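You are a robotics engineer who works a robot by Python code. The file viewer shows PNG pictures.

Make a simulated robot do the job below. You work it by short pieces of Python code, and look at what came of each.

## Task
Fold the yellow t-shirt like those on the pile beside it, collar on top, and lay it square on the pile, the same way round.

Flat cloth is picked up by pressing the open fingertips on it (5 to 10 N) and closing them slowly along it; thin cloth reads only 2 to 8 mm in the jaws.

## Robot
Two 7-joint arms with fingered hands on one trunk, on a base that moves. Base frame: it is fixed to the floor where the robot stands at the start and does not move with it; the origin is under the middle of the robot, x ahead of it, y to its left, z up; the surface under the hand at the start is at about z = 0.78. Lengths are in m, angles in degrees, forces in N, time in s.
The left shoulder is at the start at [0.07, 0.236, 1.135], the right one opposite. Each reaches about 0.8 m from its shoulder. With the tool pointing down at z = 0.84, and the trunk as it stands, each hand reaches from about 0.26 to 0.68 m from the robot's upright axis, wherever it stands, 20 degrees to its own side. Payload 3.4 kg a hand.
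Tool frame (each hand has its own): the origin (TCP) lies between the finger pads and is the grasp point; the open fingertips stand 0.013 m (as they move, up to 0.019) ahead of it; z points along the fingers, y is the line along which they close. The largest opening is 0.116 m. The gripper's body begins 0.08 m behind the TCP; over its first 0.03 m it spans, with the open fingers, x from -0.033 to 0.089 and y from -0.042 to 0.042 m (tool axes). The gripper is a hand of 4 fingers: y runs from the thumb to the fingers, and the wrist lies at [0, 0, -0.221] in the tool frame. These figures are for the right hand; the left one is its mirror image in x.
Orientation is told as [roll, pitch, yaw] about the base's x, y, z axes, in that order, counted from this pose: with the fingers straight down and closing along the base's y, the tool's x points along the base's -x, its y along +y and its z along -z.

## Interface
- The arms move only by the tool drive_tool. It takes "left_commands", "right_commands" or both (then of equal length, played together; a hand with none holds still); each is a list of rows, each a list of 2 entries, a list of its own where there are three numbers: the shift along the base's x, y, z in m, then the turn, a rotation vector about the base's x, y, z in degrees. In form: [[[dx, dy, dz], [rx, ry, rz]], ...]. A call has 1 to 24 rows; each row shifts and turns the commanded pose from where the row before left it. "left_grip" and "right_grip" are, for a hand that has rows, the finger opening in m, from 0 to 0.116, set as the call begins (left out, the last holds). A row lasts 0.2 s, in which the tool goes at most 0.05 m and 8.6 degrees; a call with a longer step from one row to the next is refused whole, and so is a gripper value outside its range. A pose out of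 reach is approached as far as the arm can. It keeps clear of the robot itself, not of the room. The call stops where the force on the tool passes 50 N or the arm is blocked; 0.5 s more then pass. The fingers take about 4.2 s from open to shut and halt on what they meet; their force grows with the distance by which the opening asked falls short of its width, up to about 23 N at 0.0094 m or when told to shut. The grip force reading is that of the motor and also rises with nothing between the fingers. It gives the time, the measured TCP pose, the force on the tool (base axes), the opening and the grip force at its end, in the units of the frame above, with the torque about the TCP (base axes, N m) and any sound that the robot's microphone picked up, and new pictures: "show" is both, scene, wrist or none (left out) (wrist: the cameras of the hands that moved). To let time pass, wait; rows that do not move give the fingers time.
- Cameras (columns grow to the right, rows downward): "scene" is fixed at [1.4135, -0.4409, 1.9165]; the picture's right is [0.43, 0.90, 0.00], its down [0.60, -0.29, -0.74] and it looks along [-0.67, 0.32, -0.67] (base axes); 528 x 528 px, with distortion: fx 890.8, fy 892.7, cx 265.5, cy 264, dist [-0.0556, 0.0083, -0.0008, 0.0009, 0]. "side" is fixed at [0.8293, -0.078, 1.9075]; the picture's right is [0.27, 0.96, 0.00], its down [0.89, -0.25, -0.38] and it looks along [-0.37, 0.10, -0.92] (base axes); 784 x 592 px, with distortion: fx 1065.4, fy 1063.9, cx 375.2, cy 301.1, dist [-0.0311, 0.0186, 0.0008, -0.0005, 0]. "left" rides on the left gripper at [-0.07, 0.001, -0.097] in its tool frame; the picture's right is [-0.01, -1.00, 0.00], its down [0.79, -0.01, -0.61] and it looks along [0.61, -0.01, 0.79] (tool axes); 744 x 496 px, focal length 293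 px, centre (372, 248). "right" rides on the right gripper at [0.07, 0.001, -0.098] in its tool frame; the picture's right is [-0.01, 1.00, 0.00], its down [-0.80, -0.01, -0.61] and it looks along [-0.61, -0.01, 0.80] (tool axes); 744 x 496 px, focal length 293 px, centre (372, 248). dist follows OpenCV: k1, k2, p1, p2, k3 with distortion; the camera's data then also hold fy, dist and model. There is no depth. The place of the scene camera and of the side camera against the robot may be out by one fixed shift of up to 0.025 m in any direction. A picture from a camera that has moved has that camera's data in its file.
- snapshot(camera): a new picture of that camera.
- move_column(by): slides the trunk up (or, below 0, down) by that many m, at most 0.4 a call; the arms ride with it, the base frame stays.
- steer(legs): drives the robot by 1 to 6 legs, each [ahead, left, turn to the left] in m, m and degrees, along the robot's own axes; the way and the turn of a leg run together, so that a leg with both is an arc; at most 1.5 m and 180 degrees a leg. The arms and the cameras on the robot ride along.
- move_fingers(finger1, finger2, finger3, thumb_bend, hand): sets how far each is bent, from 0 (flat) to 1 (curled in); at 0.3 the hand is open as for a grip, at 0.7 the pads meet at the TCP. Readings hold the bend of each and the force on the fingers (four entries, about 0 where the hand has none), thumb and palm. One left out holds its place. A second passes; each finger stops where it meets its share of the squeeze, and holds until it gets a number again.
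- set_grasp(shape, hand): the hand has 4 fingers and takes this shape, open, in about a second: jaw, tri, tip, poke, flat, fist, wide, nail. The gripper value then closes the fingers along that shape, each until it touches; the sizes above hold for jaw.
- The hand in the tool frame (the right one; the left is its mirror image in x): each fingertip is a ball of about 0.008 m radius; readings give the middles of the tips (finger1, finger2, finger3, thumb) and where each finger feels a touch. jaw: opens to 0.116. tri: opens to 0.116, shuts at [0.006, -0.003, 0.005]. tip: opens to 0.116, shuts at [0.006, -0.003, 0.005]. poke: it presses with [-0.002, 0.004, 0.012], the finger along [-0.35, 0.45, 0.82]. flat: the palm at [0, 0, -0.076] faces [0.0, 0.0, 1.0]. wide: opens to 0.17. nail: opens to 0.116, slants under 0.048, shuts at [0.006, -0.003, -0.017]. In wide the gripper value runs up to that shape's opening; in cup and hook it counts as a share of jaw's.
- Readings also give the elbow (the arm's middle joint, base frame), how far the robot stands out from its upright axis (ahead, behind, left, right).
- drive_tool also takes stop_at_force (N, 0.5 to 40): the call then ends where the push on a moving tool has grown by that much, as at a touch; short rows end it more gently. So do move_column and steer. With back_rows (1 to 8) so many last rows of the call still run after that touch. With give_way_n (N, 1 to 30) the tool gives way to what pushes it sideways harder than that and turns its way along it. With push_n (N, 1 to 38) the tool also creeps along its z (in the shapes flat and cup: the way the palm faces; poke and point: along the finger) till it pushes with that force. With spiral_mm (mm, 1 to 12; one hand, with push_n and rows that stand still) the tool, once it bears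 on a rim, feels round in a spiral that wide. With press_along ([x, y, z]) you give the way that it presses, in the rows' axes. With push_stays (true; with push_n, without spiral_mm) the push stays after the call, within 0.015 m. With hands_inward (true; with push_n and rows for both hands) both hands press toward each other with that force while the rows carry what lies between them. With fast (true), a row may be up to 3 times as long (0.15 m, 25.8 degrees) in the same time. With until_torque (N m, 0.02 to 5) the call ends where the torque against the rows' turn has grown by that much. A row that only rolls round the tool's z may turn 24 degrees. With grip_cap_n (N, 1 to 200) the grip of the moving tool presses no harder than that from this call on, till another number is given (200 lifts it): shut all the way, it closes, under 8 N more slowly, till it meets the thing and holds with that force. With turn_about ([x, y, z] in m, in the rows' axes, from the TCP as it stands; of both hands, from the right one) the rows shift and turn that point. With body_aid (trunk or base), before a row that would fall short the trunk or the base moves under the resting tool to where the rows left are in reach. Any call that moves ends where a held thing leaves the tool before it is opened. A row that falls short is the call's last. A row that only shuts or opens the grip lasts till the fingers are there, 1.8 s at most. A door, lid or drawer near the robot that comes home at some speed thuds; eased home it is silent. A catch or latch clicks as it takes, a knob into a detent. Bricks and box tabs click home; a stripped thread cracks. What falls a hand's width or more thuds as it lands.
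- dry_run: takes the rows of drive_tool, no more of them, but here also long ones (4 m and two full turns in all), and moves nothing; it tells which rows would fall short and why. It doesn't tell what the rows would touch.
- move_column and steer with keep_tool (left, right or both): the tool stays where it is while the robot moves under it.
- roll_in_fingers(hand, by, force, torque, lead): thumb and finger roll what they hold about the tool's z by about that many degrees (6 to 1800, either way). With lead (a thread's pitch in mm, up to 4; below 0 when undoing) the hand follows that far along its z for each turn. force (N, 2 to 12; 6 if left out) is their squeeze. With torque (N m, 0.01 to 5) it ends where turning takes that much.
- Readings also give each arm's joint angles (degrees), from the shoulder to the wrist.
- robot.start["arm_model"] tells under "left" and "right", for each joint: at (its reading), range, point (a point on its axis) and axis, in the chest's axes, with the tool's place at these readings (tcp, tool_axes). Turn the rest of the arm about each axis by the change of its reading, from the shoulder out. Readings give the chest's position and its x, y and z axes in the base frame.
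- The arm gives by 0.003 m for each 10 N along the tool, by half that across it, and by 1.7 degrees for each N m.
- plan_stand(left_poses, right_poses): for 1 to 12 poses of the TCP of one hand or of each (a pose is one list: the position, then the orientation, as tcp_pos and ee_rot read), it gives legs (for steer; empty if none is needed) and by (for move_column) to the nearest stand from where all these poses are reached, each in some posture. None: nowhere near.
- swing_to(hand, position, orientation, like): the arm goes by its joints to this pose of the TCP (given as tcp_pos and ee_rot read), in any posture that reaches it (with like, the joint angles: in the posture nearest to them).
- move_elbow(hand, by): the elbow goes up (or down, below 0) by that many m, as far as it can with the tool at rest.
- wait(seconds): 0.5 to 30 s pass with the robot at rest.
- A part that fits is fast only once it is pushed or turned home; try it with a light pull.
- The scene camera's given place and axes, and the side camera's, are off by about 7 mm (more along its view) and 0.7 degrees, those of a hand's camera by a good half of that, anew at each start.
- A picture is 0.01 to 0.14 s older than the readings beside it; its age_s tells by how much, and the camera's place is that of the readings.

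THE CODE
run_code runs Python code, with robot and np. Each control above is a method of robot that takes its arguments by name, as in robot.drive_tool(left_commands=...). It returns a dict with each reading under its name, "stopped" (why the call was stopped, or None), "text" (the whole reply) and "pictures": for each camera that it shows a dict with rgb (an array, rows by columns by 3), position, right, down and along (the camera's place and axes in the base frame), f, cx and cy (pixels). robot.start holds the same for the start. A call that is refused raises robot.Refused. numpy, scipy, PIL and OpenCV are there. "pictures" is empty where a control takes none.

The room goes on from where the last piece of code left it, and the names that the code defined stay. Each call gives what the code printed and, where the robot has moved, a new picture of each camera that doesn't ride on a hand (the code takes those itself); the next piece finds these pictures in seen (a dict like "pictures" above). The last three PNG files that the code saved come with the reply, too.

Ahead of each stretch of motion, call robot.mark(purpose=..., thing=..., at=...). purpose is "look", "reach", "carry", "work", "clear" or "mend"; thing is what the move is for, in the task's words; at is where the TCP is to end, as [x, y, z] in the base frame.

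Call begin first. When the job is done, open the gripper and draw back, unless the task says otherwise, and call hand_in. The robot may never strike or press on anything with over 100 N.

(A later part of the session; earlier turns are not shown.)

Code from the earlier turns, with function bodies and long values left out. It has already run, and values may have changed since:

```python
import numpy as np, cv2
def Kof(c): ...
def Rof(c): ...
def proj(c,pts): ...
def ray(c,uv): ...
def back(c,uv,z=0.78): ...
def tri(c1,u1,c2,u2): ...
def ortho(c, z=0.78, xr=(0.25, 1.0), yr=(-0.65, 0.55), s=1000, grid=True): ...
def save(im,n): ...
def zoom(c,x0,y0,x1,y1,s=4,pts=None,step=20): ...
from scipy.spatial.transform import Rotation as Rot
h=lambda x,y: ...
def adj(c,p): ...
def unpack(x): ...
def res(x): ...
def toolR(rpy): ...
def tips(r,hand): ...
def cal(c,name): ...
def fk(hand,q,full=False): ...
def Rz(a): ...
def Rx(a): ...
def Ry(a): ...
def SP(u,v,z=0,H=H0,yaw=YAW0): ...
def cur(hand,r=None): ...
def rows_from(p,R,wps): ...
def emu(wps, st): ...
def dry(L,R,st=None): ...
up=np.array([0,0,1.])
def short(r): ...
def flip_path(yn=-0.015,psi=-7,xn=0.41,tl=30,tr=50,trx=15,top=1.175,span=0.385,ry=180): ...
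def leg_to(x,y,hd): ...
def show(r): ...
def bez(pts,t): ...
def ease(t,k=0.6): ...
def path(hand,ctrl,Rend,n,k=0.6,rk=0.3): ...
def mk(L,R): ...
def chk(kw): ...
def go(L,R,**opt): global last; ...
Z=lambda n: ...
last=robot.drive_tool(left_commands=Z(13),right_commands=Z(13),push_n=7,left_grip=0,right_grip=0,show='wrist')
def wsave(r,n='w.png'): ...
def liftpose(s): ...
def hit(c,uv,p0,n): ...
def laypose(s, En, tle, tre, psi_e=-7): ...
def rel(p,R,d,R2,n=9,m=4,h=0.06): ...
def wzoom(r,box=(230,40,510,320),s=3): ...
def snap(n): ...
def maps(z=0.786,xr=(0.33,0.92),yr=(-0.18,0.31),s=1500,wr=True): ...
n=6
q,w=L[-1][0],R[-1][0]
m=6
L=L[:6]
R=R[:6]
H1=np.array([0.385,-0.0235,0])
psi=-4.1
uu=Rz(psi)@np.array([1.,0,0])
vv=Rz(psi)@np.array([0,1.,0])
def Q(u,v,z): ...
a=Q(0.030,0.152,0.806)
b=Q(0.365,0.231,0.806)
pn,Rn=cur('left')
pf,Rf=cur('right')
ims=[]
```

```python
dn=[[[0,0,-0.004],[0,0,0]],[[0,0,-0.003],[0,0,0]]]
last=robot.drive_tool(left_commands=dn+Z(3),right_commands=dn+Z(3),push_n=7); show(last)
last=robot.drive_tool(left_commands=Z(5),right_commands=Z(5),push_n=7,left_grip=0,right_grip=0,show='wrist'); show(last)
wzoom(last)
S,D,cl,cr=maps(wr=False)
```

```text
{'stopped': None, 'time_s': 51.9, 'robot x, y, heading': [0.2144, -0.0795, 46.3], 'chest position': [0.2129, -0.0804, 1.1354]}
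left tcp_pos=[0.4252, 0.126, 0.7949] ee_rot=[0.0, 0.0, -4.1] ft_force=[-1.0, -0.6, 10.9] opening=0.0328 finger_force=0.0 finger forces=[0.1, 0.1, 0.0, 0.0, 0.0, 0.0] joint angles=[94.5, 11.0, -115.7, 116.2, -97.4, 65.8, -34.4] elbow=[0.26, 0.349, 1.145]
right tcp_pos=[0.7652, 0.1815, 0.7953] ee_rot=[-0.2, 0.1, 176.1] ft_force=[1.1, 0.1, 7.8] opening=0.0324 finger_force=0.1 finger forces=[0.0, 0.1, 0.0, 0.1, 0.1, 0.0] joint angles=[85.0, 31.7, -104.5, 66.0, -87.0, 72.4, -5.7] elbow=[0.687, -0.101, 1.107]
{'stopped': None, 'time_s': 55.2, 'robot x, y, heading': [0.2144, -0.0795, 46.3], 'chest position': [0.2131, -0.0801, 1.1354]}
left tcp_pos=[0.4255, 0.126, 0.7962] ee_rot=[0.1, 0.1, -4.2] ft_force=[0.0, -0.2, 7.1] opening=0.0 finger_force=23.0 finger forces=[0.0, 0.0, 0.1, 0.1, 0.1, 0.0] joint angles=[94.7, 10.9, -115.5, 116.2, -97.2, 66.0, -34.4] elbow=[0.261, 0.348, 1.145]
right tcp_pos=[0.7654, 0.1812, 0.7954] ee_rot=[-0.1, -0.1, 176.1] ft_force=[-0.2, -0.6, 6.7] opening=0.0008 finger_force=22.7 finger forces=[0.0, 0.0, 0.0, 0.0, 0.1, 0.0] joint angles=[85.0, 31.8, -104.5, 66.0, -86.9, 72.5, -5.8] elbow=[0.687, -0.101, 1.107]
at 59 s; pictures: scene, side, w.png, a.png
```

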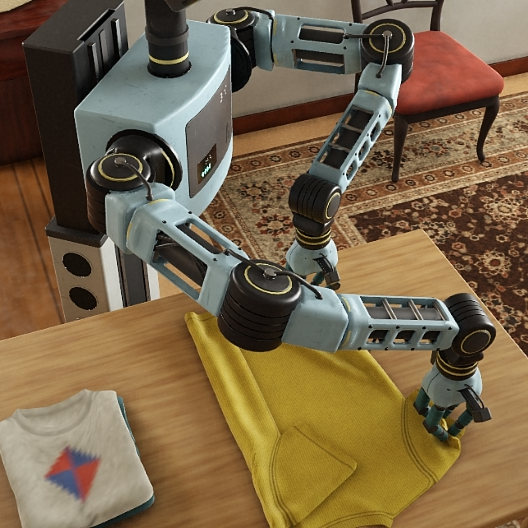

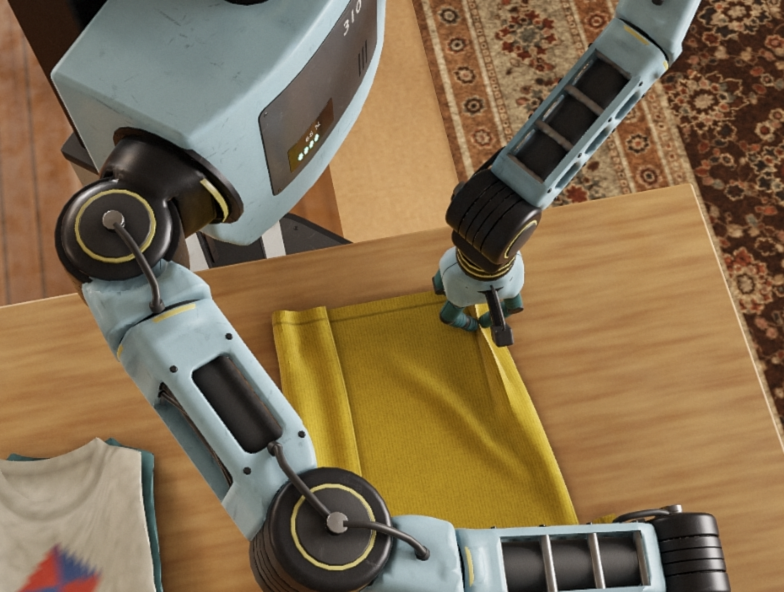

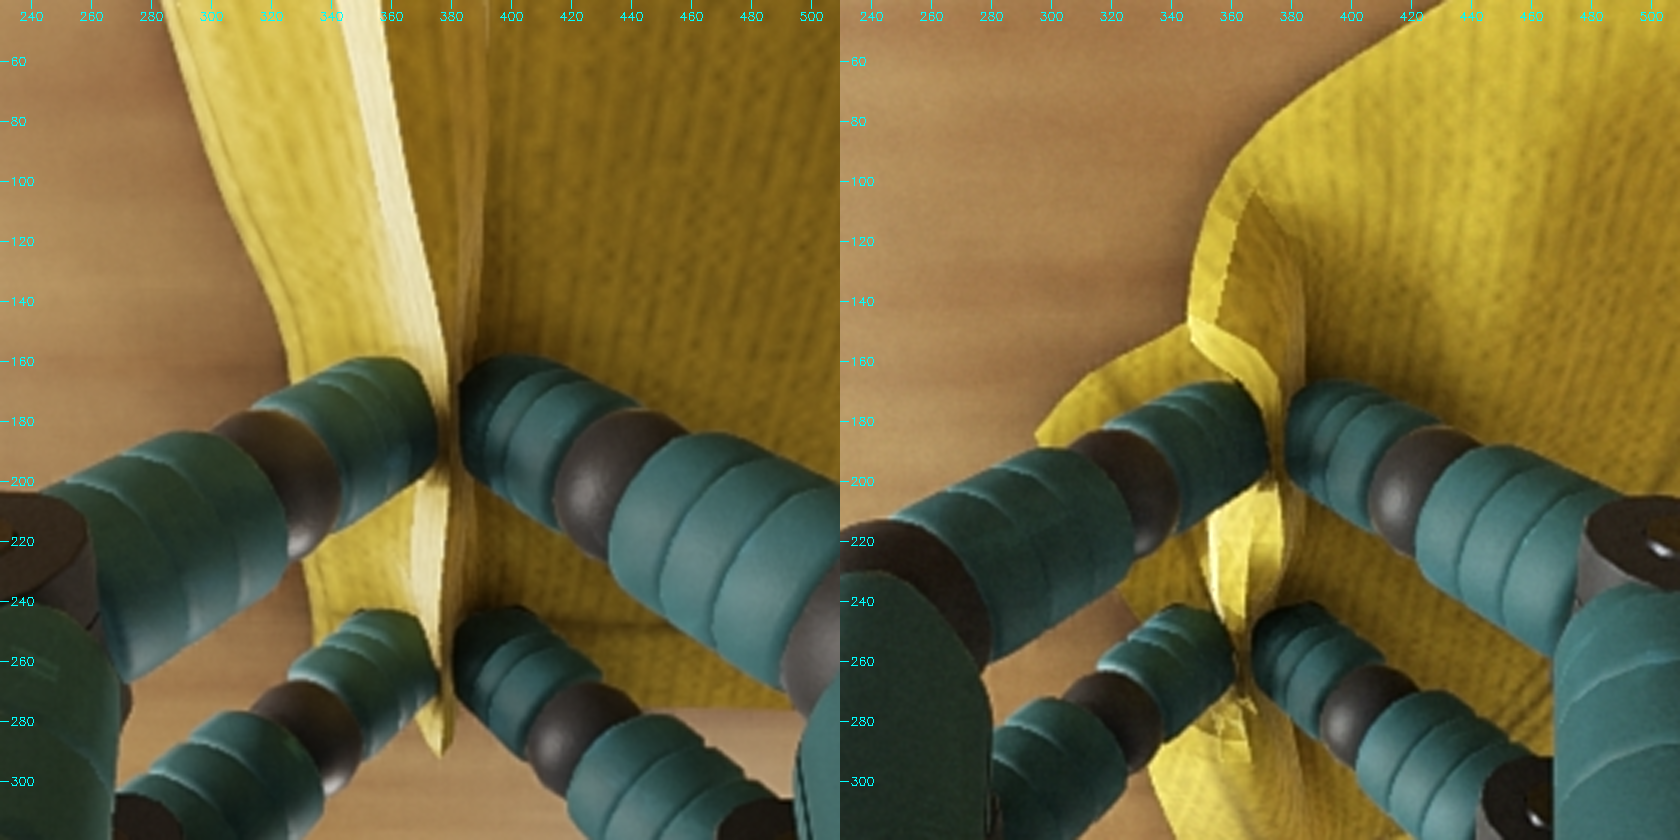

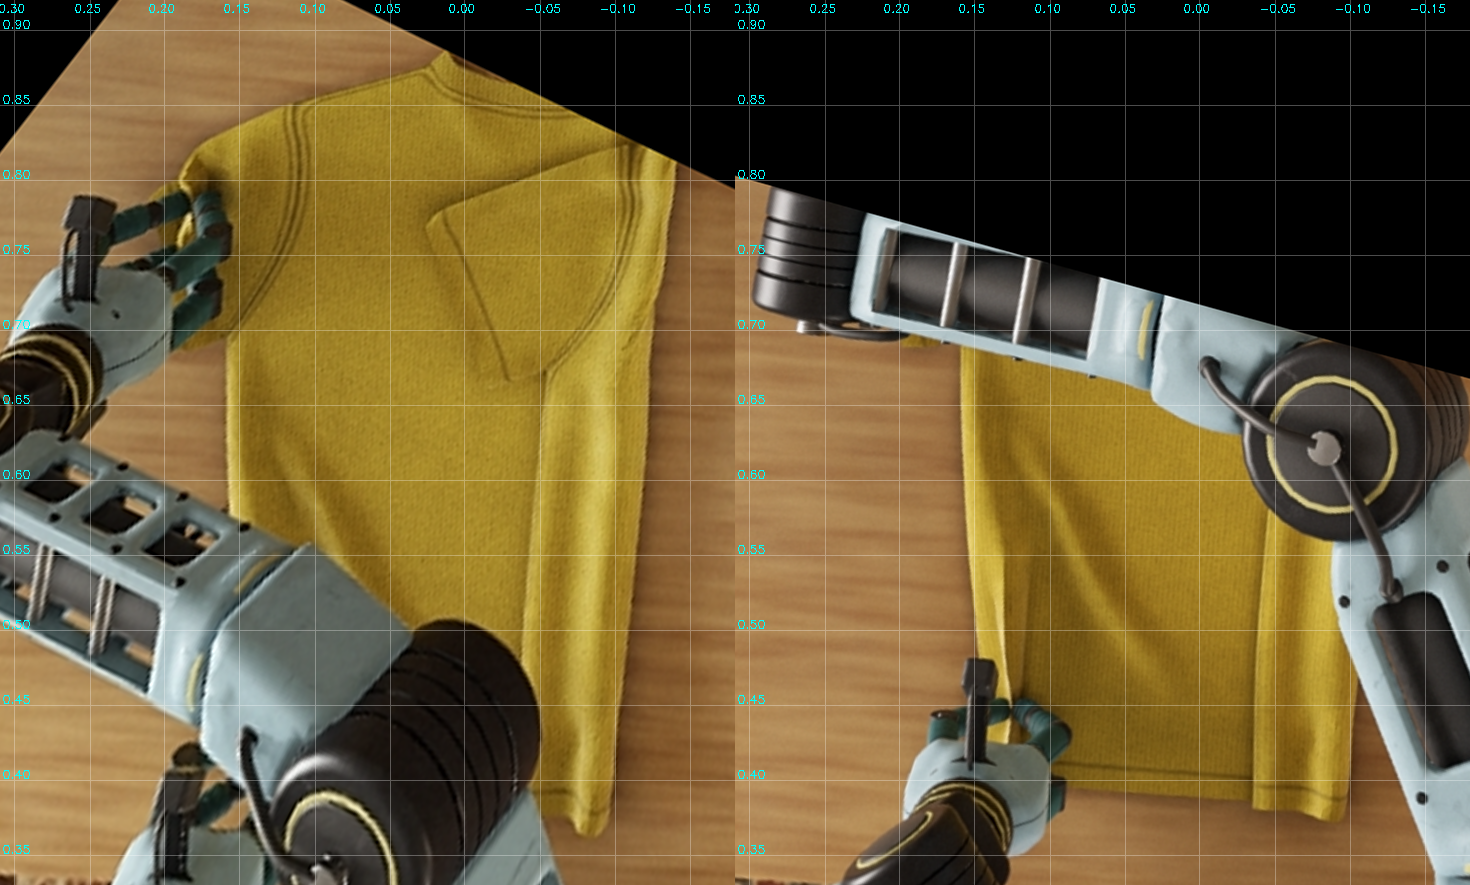

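```python
H1=H1+0.016*vv
pn,Rn=cur('left'); pf,Rf=cur('right')
def uv_(p): return round((p-H1)@uu,4),round((p-H1)@vv,4)
print(uv_(pn),uv_(pf))
un,vn=uv_(pn); uf,vf=uv_(pf)
def foldpose(s):
    ph=np.pi*s
    a=Q(un,(vn+0.072)/2+(vn-0.072)/2*np.cos(ph),pn[2]+0.032*np.sin(ph)+(0.816-pn[2])*s)
    b=Q(uf,(vf+0.0)/2+(vf-0.0)/2*np.cos(ph),pf[2]+0.092*np.sin(ph)+(0.814-pf[2])*s)
    t=max(0,(s-0.15)/0.85)
    return (a,Rz(psi)@Rx(18*t)),(b,Rz(psi)@Rx(30*t)@Rz(180))
PP=[foldpose(ease(i/20,0.5)) for i in range(1,21)]
robot.mark(purpose='work',thing='yellow t-shirt (second side)',at=[float(x) for x in PP[-1][1][0]])
r=go([p[0] for p in PP],[p[1] for p in PP],show='wrist'); wsave(r)
S,D,cl,cr=maps(wr=False)
```

```text
(np.float64(0.0297), np.float64(0.136)) (np.float64(0.3648), np.float64(0.2154))
left_commands 20 max step 0.0068 1.36
right_commands 20 max step 0.0218 2.26
['every row is in reach']
{'stopped': None, 'time_s': 64.0, 'robot x, y, heading': [0.2144, -0.0795, 46.3], 'chest position': [0.2143, -0.0814, 1.1353]}
left tcp_pos=[0.4212, 0.0625, 0.8136] ee_rot=[18.0, -0.2, -4.3] ft_force=[-1.1, -0.3, 0.1] opening=0.0 finger_force=23.1 finger forces=[0.0, 0.0, 0.0, 0.0, 0.1, 0.0] joint angles=[98.7, -14.1, -113.6, 112.7, -97.0, 80.5, -13.2] elbow=[0.335, 0.255, 1.163]
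right tcp_pos=[0.7507, -0.0342, 0.811] ee_rot=[-30.2, 0.0, 175.8] ft_force=[0.8, 2.1, -1.0] opening=0.0008 finger_force=23.6 finger forces=[0.0, 0.1, 0.1, 0.1, 0.0, 0.0] joint angles=[82.8, 98.4, -108.8, 119.7, -90.0, 38.5, -23.9] elbow=[0.618, -0.395, 1.128]
at 68 s; pictures: scene, side, w.png, a.png
```

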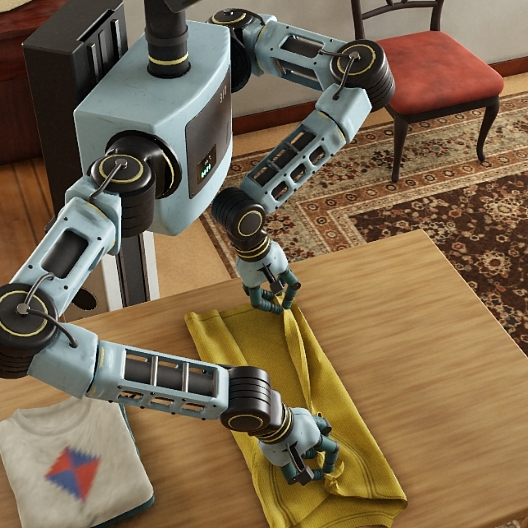

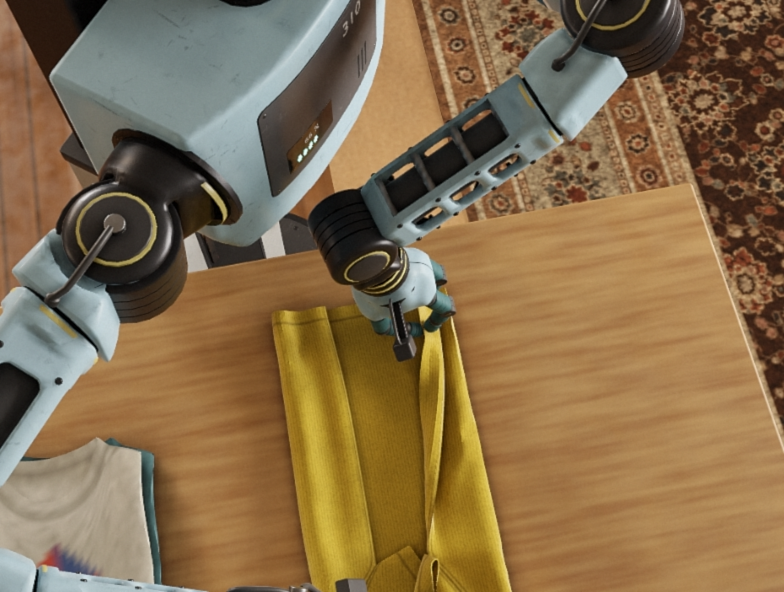

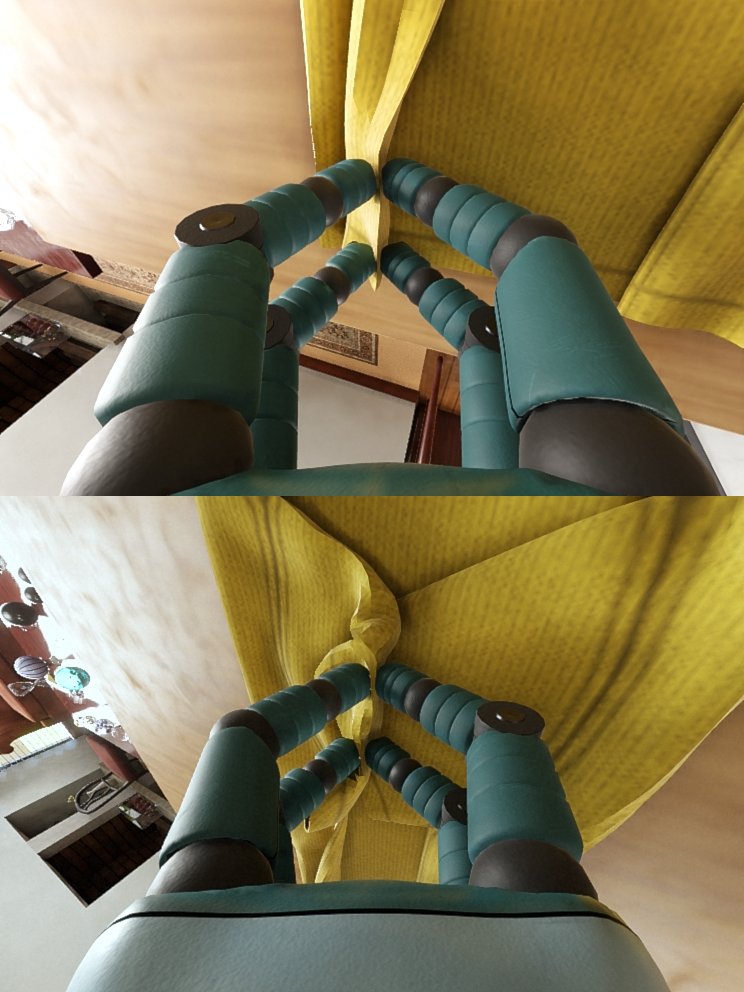

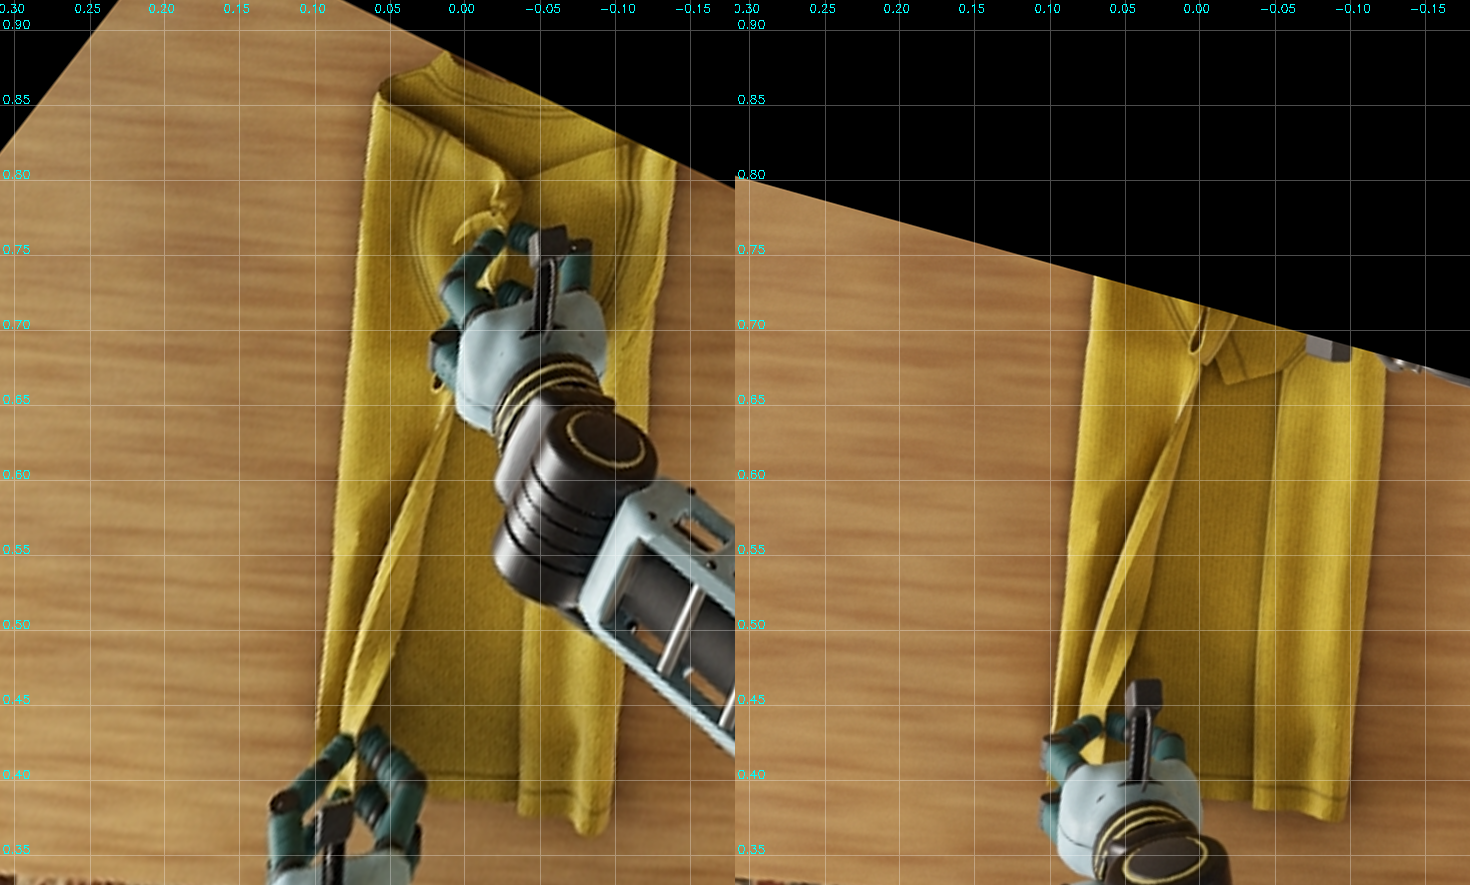

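```python
pn,Rn=cur('left'); pf,Rf=cur('right')
a=pn-0.016*vv-0.003*up; b=pf-0.011*vv
r=go(path('left',[a],Rz(psi)@Rx(14),3),path('right',[b],Rz(psi)@Rx(30)@Rz(180),3))
pn,Rn=cur('left'); pf,Rf=cur('right')
n=8
L=[(pn-vv*0.042*i/n+up*0.003*i/n,Rz(psi)@Rx(14-14*i/n)) for i in range(1,n+1)]
R=[(pf-vv*0.045*i/n+up*0.008*i/n,Rz(psi)@Rx(30-22*i/n)@Rz(180)) for i in range(1,n+1)]
q,w=L[-1][0],R[-1][0]; m=5
for i in range(1,m+1):
    s=ease(i/m)
    L.append((bez([q,q+0.02*up-0.015*vv,q+0.07*up-0.01*vv],s),Rz(psi)))
    R.append((bez([w,w+0.02*up-0.015*vv,w+0.07*up-0.02*vv],s),Rz(psi)@Rx(8-8*s)@Rz(180)))
robot.mark(purpose='clear',thing='yellow t-shirt',at=[float(x) for x in R[-1][0]])
r=go(L,R,left_grip=0.034,right_grip=0.034)
S,D,cl,cr=maps(yr=(-0.22,0.18))
```

```text
left_commands 3 max step 0.0071 1.54
right_commands 3 max step 0.0048 0.09
['every row is in reach']
{'stopped': None, 'time_s': 73.0, 'robot x, y, heading': [0.2144, -0.0795, 46.3], 'chest position': [0.2143, -0.0813, 1.1353]}
left tcp_pos=[0.4202, 0.0467, 0.8102] ee_rot=[14.0, 0.1, -3.9] ft_force=[-1.8, 0.5, 0.1] opening=0.0 finger_force=23.6 finger forces=[0.0, 0.0, 0.0, 0.1, 0.0, 0.0] joint angles=[97.0, -13.6, -112.8, 112.3, -96.6, 78.4, -13.5] elbow=[0.335, 0.257, 1.156]
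right tcp_pos=[0.7506, -0.0446, 0.8114] ee_rot=[-29.7, 0.1, 175.7] ft_force=[0.4, 1.6, -1.4] opening=0.0008 finger_force=23.0 finger forces=[0.0, 0.0, 0.1, 0.0, 0.1, 0.0] joint angles=[82.4, 100.2, -108.5, 120.3, -89.5, 39.1, -25.4] elbow=[0.611, -0.401, 1.129]
left_commands 13 max step 0.0195 1.76
right_commands 13 max step 0.0198 2.75
['every row is in reach']
{'stopped': None, 'time_s': 76.8, 'robot x, y, heading': [0.2144, -0.0795, 46.3], 'chest position': [0.2143, -0.0813, 1.1353]}
left tcp_pos=[0.4159, -0.0053, 0.8838] ee_rot=[-0.1, 0.0, -3.9] ft_force=[-0.8, -0.3, -0.7] opening=0.0343 finger_force=0.0 finger forces=[0.1, 0.0, 0.0, 0.0, 0.0, 0.1] joint angles=[97.9, -7.7, -98.5, 116.7, -87.4, 77.8, -16.4] elbow=[0.321, 0.279, 1.168]
right tcp_pos=[0.7457, -0.1098, 0.889] ee_rot=[-0.2, -0.1, 176.0] ft_force=[0.0, 0.0, -0.1] opening=0.0351 finger_force=0.0 finger forces=[0.0, 0.0, 0.0, 0.0, 0.0, 0.1] joint angles=[86.6, 97.3, -91.4, 123.4, -92.2, 85.6, -13.8] elbow=[0.623, -0.39, 1.135]
at 77 s; pictures: scene, side, a.png, b.png
```

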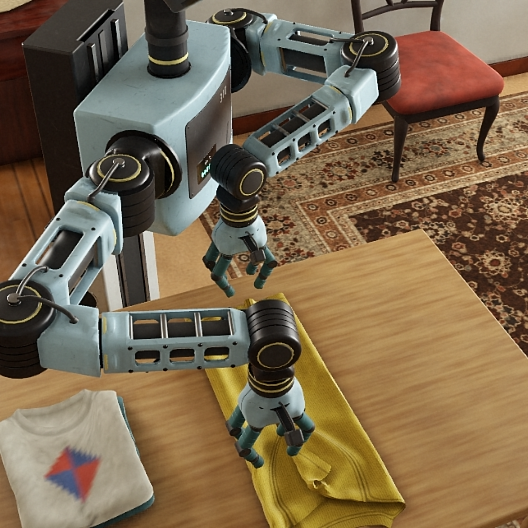

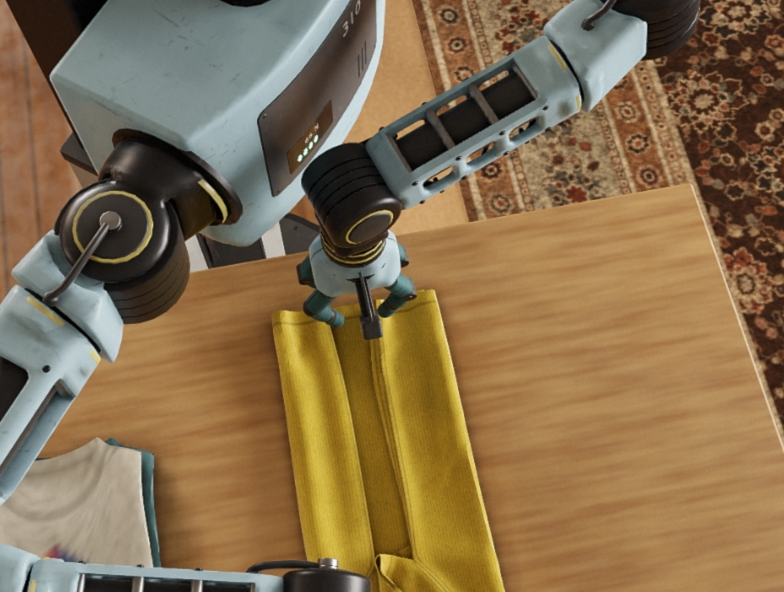

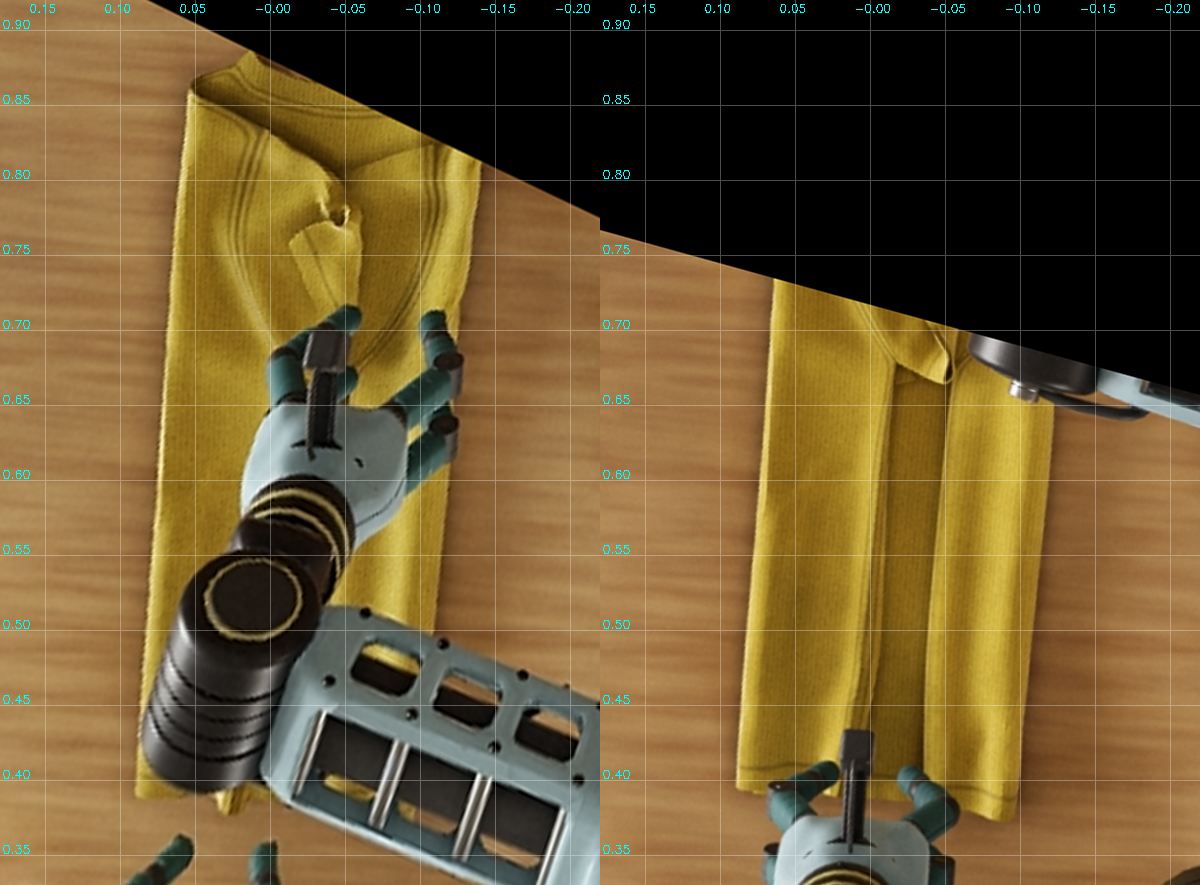

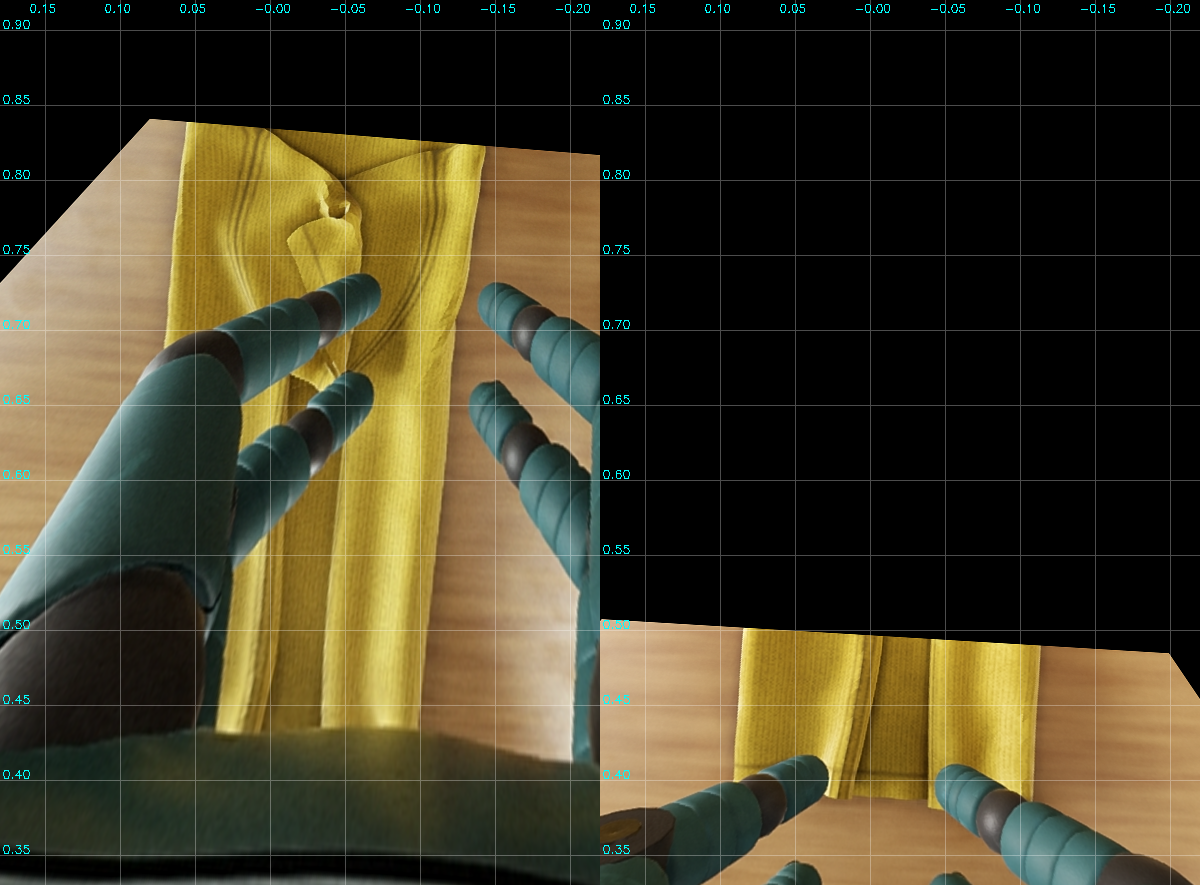

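```python
print(back(D,[(273,312),(436,290),(303,560),(494,560)],0.79).round(4))
psi=-4.1
def ori(hand,pitch=0,roll=0,yaw=psi):
    # pitch>0: fingers point back toward the robot; roll>0: wrists lean apart
    sg=-1 if hand=='left' else 1
    return Rz(yaw)@Ry(pitch)@Rx(sg*roll)@Rz(90)
def two(c,half,pitch=0,roll=0,yaw=psi):
    v=Rz(yaw)@np.array([0,1.,0]); c=np.array(c,float)
    return (c+half*v,ori('left',pitch,roll,yaw)),(c-half*v,ori('right',pitch,roll,yaw))
def test(st,seq,pre=True):
    L=[p[0] for p in seq];R=[p[1] for p in seq]
    kw={}
    l=emu(L,st); r_=emu(R,st)
    pl,Rl=cur('left'); 
    l=[((pl+l[0][0])/2+np.array([-.03,.05,0.03]),Rot.from_rotvec(Rot.from_matrix(l[0][1]@Rl.T).as_rotvec()/2).as_matrix()@Rl)]+l
    r_=[cur('right')]+r_
    return [x[:200] for x in short(robot.dry_run(**mk(l,r_)))]
c0=Q(0.03,0,0)
for st in[(0.135,-0.01,-2,0),(0.11,-0.01,-2,0)]:
  for half,roll in[(0.062,0),(0.066,0),(0.07,0),(0.062,5),(0.062,10)]:
    seq=[two(c0+0.88*up,half+0.02,0,roll),two(c0+0.80*up,half,0,roll),two(c0+0.92*up+0.03*uu,half,0,roll),two(c0+1.02*up+0.07*uu,half,0,roll),two(c0+0.92*up+0.18*uu,half,8,roll),two(c0+0.82*up+0.28*uu,half,12,roll)]
    print(st,half,roll,test(st,seq))
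```

```text
[[ 0.3745 -0.0934  0.79  ]
 [ 0.3975  0.0906  0.79  ]
 [ 0.65   -0.1264  0.79  ]
 [ 0.7019  0.0624  0.79  ]]
(0.135, -0.01, -2, 0) 0.062 0 ['every row is in reach']
(0.135, -0.01, -2, 0) 0.066 0 ['every row is in reach']
(0.135, -0.01, -2, 0) 0.07 0 ['every row is in reach']
(0.135, -0.01, -2, 0) 0.062 5 ['every row is in reach']
(0.135, -0.01, -2, 0) 0.062 10 ['every row is in reach']
(0.11, -0.01, -2, 0) 0.062 0 ['left hand would fall short: row 7 (row 7: the arm is stretched; short by 0.023 m and 1.0 degrees; no clear posture reaches the last pose from here; it does with the base 0.1 m ahead and 0.0 to the lef', 'right hand would fall short: row 7 (row 7: the arm is stretched; short by 0.02 m and 1.0 degrees; no clear posture reaches the last pose from here; it does with the base 0.1 m ahead and 0.0 to the lef']
(0.11, -0.01, -2, 0) 0.066 0 ['left hand would fall short: row 7 (row 7: the arm is stretched; short by 0.022 m and 1.0 degrees; no clear posture reaches the last pose from here; it does with the base 0.1 m ahead and 0.0 to the lef', 'right hand would fall short: row 7 (row 7: the arm is stretched; short by 0.018 m and 1.0 degrees; no clear posture reaches the last pose from here; it does with the base 0.1 m ahead and 0.0 to the le']
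(0.11, -0.01, -2, 0) 0.07 0 ['left hand would fall short: row 7 (row 7: the arm is stretched; short by 0.021 m and 1.0 degrees; no clear posture reaches the last pose from here; it does with the base 0.1 m ahead and 0.0 to the lef', 'right hand would fall short: row 7 (row 7: the arm is stretched; short by 0.017 m and 0.0 degrees; no clear posture reaches the last pose from here; it does with the base 0.1 m ahead and 0.0 to the le']
(0.11, -0.01, -2, 0) 0.062 5 ['left hand would fall short: row 7 (row 7: the arm is stretched; short by 0.018 m and 1.0 degrees; no clear posture reaches the last pose from here; it does with the base 0.1 m ahead and 0.0 to the lef', 'right hand would fall short: row 7 (row 7: the arm is stretched; short by 0.013 m and 0.0 degrees; no clear posture reaches the last pose from here; it does with the base 0.1 m ahead and 0.0 to the le']
(0.11, -0.01, -2, 0) 0.062 10 ['left hand would fall short: row 7 (row 7: the arm is stretched; short by 0.013 m and 0.0 degrees; no clear posture reaches the last pose from here; it does with the base 0.1 m ahead and 0.0 to the lef', 'right hand would fall short: row 7 (row 7: the arm is stretched; short by 0.006 m and 0.0 degrees; the last pose is in reach with the trunk moved by -0.05 m; with body_aid the robot looks for a place ']
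at 77 s; pictures: scene, side
```

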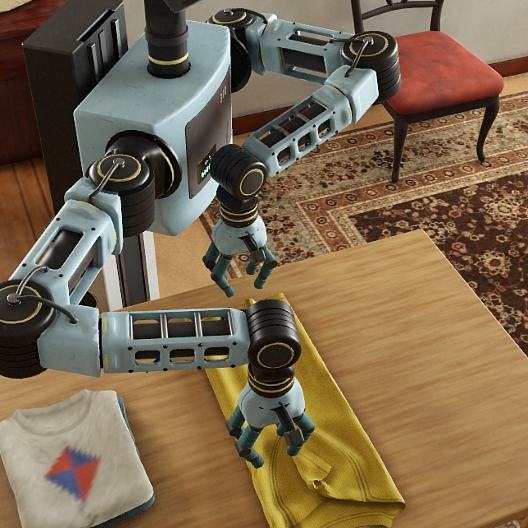

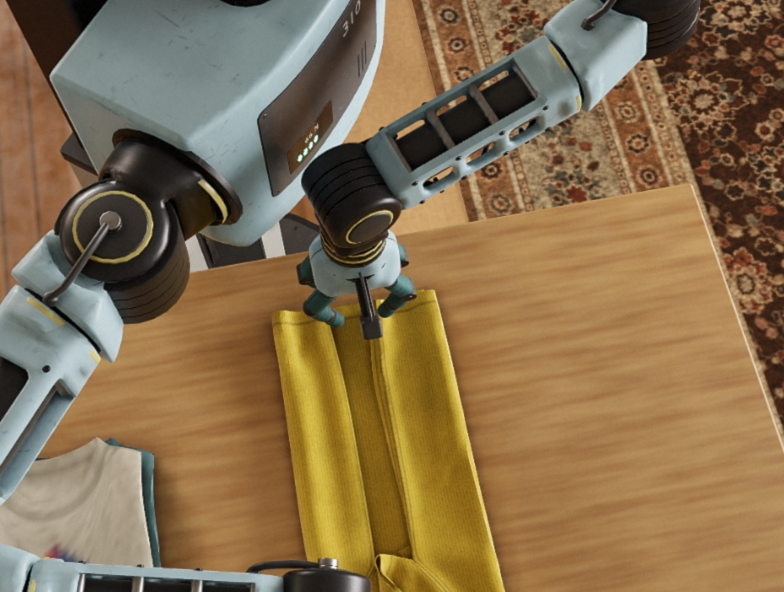

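```python
robot.mark(purpose='reach',thing='yellow t-shirt (hem)',at=[float(x) for x in Q(0.03,-0.065,0.80)])
lg=leg_to(0.142,-0.015,-3); print(lg)
last=robot.steer(legs=[lg]); show(last)
S,D,cl,cr=maps(yr=(-0.22,0.18),wr=False)
```

```text
[-0.04486752801488225, 0.08939304475918053, -49.3]
{'stopped': None, 'time_s': 79.7, 'robot x, y, heading': [0.1376, -0.0176, -2.6], 'chest position': [0.1394, -0.0194, 1.1354]}
left tcp_pos=[0.3302, -0.12, 0.8836] ee_rot=[-0.1, -0.1, -52.4] ft_force=[-0.4, 0.6, 0.7] opening=0.0343 finger_force=0.1 finger forces=[0.1, 0.1, 0.0, 0.0, 0.1, 0.0] joint angles=[97.9, -7.7, -98.6, 116.7, -87.4, 77.8, -16.4] elbow=[0.48, 0.14, 1.168]
right tcp_pos=[0.4703, -0.4358, 0.8891] ee_rot=[-0.2, -0.1, 127.5] ft_force=[-0.2, 0.1, 0.5] opening=0.0351 finger_force=0.0 finger forces=[0.0, 0.1, 0.0, 0.1, 0.0, 0.1] joint angles=[86.6, 97.3, -91.4, 123.5, -92.3, 85.6, -13.7] elbow=[0.18, -0.531, 1.135]
at 80 s; pictures: scene, side, a.png
```

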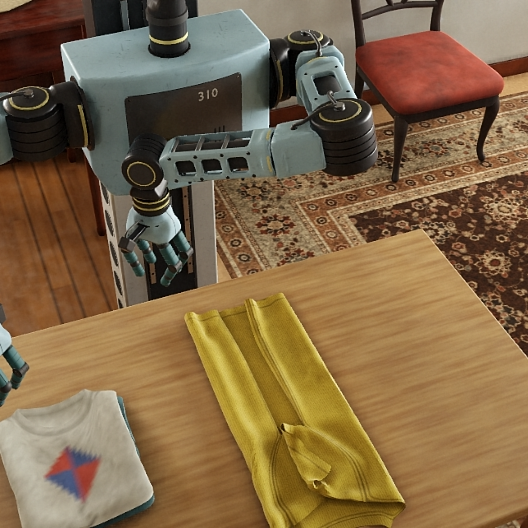

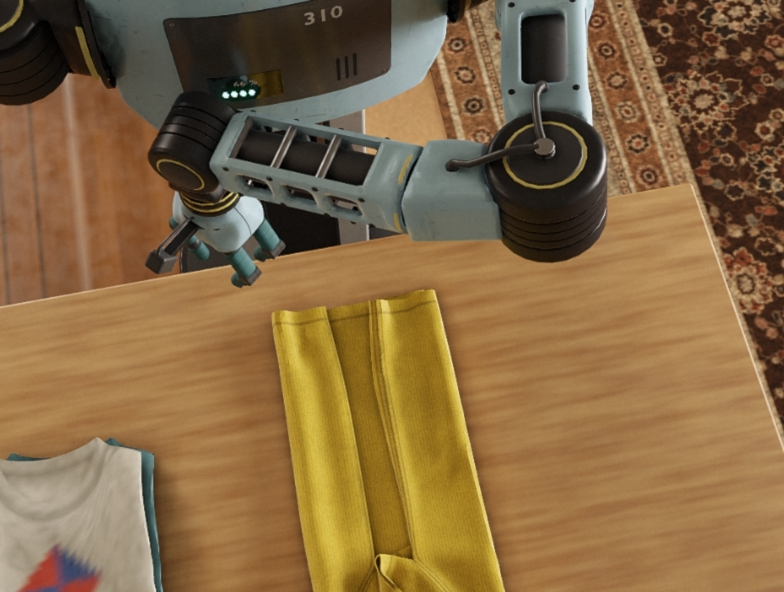

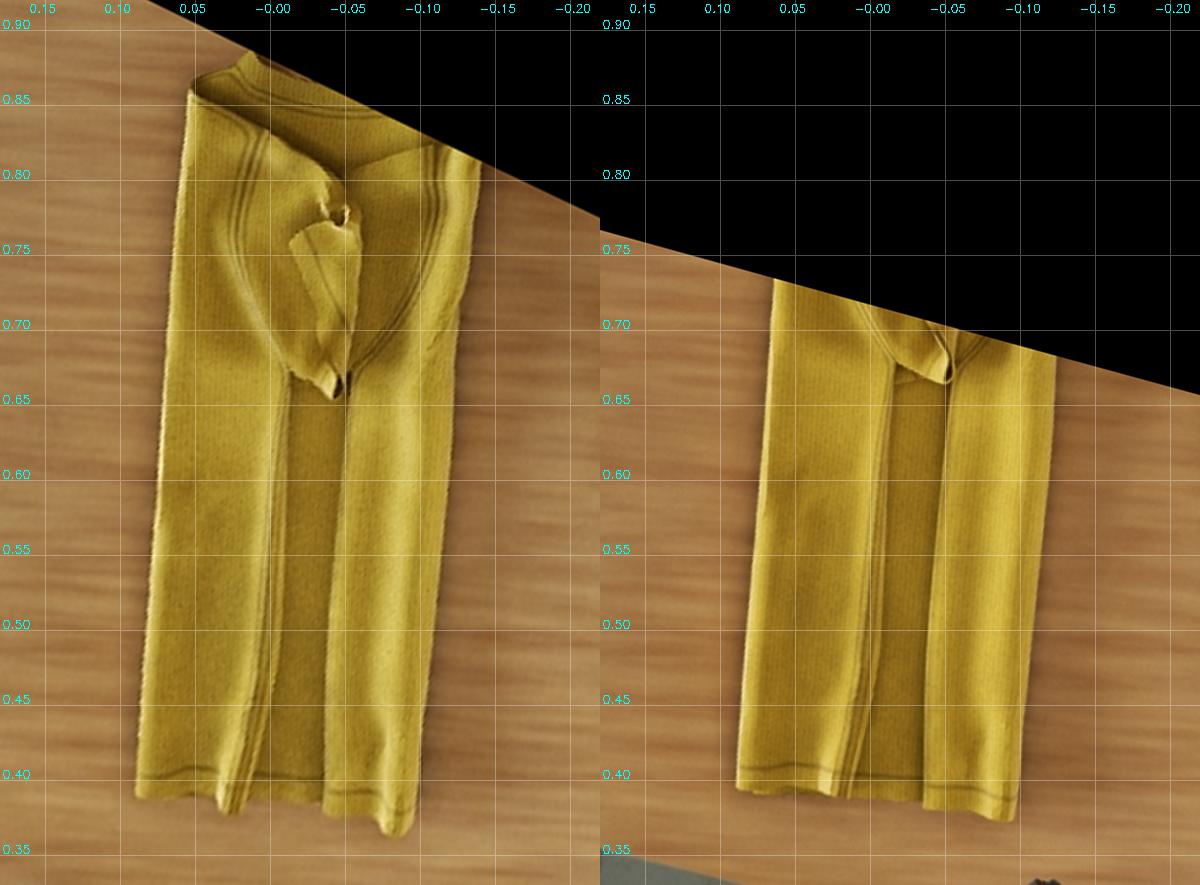

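```python
psi=-4.3; uu=Rz(psi)@np.array([1.,0,0]); vv=Rz(psi)@np.array([0,1.,0])
a=np.array([0.4255,0.056,0.816]); b=np.array([0.4150,-0.072,0.816])
pn,Rn=cur('left'); pf,Rf=cur('right')
L=path('left',[np.array([0.42,-0.02,0.90]),a+np.array([0,0.03,0.08]),a],Rz(psi+90),19,rk=0.15)
R=path('right',[np.array([0.46,-0.3,0.91]),b+np.array([0,-0.06,0.08]),b],Rz(psi+90),19)
r=go(L,R,show='wrist')
ims=[]
for hd in('left','right'):
    c=last['pictures'][hd]; T=tips(last,hd); T0=T.copy(); T0[:,2]=0.786
    ims.append(zoom(c,200,60,560,340,2,np.vstack([proj(c,T0)])))
save(np.hstack(ims),'w.png')
```

```text
left_commands 19 max step 0.0199 7.89
right_commands 19 max step 0.0295 2.58
['every row is in reach']
{'stopped': None, 'time_s': 84.7, 'robot x, y, heading': [0.1376, -0.0176, -2.6], 'chest position': [0.1404, -0.0172, 1.1352]}
left tcp_pos=[0.4258, 0.0571, 0.8161] ee_rot=[0.3, 0.1, 85.7] ft_force=[-0.1, 0.1, 0.1] opening=0.0343 finger_force=0.0 finger forces=[0.0, 0.1, 0.0, 0.0, 0.0, 0.0] joint angles=[93.2, 35.6, -114.1, 134.3, -104.0, 72.3, 98.4] elbow=[0.461, 0.343, 1.137]
right tcp_pos=[0.4153, -0.0715, 0.816] ee_rot=[0.1, 0.2, 85.6] ft_force=[0.2, 0.2, 0.6] opening=0.0351 finger_force=0.0 finger forces=[0.0, 0.0, 0.1, 0.0, 0.0, 0.0] joint angles=[75.6, 28.8, -98.6, 129.2, -109.6, 86.4, 104.0] elbow=[0.437, -0.373, 1.068]
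at 85 s; pictures: scene, side, w.png
```

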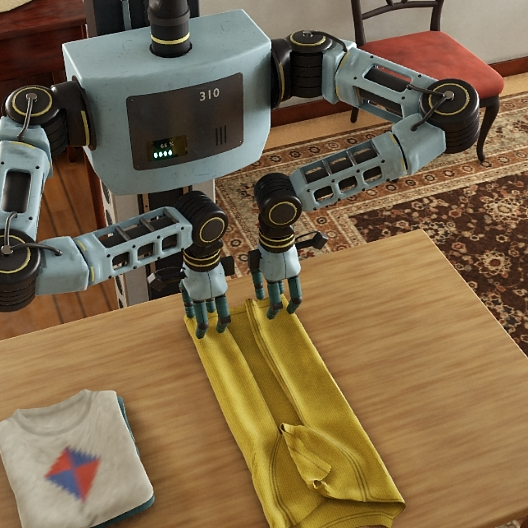

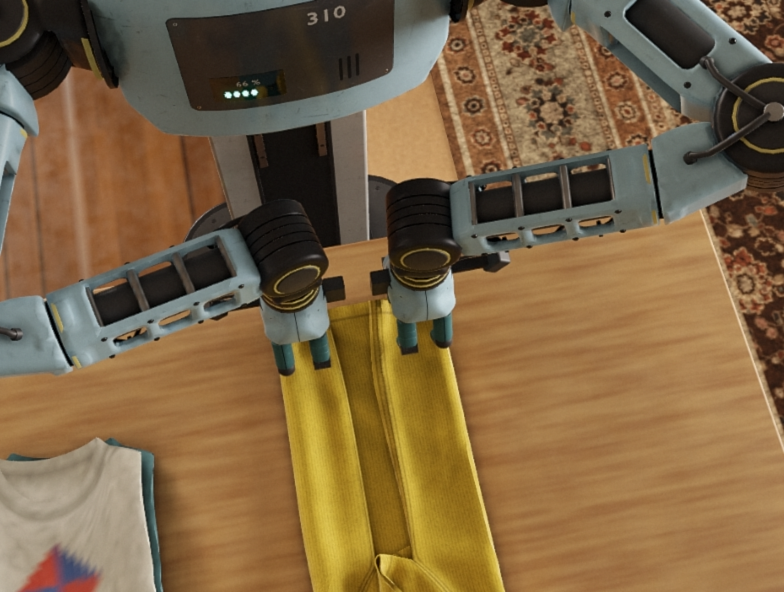

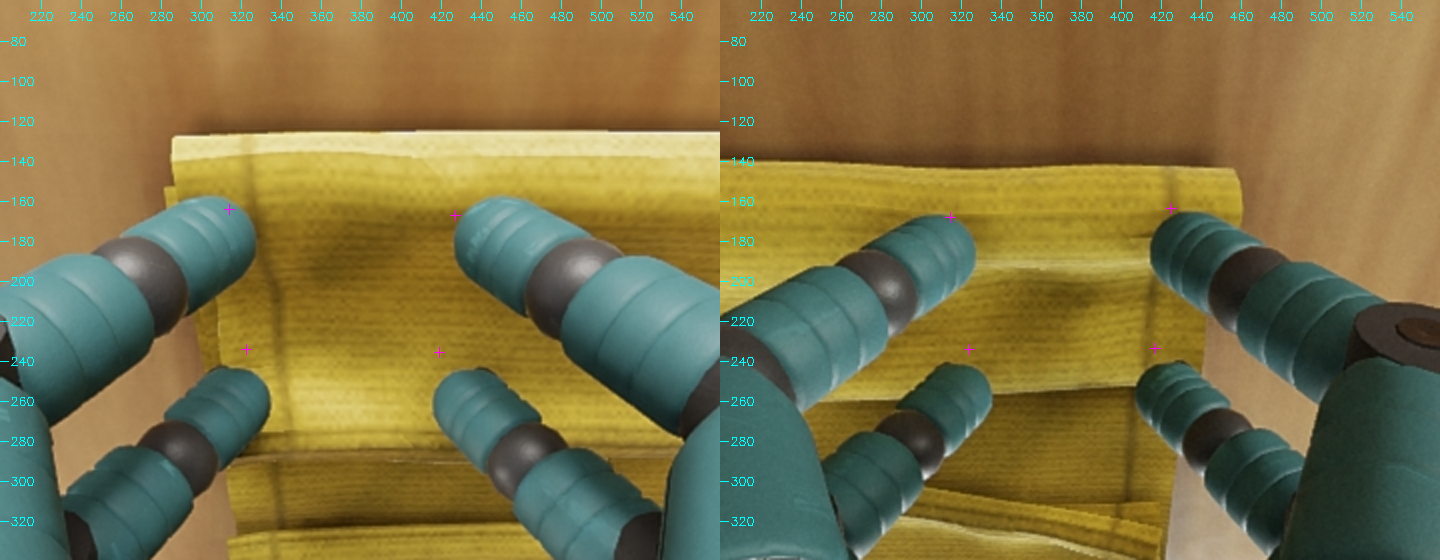

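```python
dl=[[[-0.0005,0,-0.008],[0,0,0]],[[0,0,-0.005],[0,0,0]]]; dr=[[[-0.003,0,-0.008],[0,0,0]],[[-0.001,0,-0.005],[0,0,0]]]
last=robot.drive_tool(left_commands=dl+Z(4),right_commands=dr+Z(4),push_n=7); show(last)
last=robot.drive_tool(left_commands=Z(5),right_commands=Z(5),push_n=7,left_grip=0,right_grip=0,show='wrist'); show(last)
wzoom(last,(220,60,520,340))
```

```text
{'stopped': None, 'time_s': 86.6, 'robot x, y, heading': [0.1376, -0.0176, -2.6], 'chest position': [0.1397, -0.0173, 1.1353]}
left tcp_pos=[0.425, 0.0569, 0.797] ee_rot=[0.2, 0.1, 85.6] ft_force=[-1.0, -0.1, 7.1] opening=0.0339 finger_force=0.0 finger forces=[0.1, 0.0, 0.1, 0.1, 0.0, 0.0] joint angles=[90.7, 34.8, -116.0, 132.8, -107.5, 70.9, 98.8] elbow=[0.462, 0.34, 1.126]
right tcp_pos=[0.4115, -0.0721, 0.7976] ee_rot=[0.1, 0.1, 85.6] ft_force=[1.0, 0.4, 4.4] opening=0.0347 finger_force=0.0 finger forces=[0.0, 0.0, 0.0, 0.0, 0.1, 0.0] joint angles=[73.7, 28.7, -100.9, 128.3, -112.9, 84.8, 104.1] elbow=[0.435, -0.373, 1.059]
{'stopped': None, 'time_s': 89.8, 'robot x, y, heading': [0.1376, -0.0176, -2.6], 'chest position': [0.1395, -0.0172, 1.1353]}
left tcp_pos=[0.4249, 0.0571, 0.7977] ee_rot=[0.2, 0.2, 85.6] ft_force=[-0.5, -0.8, 6.4] opening=0.0 finger_force=22.8 finger forces=[0.1, 0.1, 0.0, 0.0, 0.1, 0.1] joint angles=[90.7, 34.9, -116.0, 132.9, -107.5, 71.0, 98.8] elbow=[0.462, 0.341, 1.126]
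right tcp_pos=[0.4115, -0.0715, 0.7971] ee_rot=[0.2, 0.0, 85.6] ft_force=[-0.2, 1.1, 6.2] opening=0.0027 finger_force=22.9 finger forces=[0.1, 0.0, 0.0, 0.0, 0.0, 0.0] joint angles=[73.6, 28.7, -100.9, 128.2, -112.9, 84.7, 104.0] elbow=[0.435, -0.373, 1.059]
at 90 s; pictures: scene, side, w.png
```

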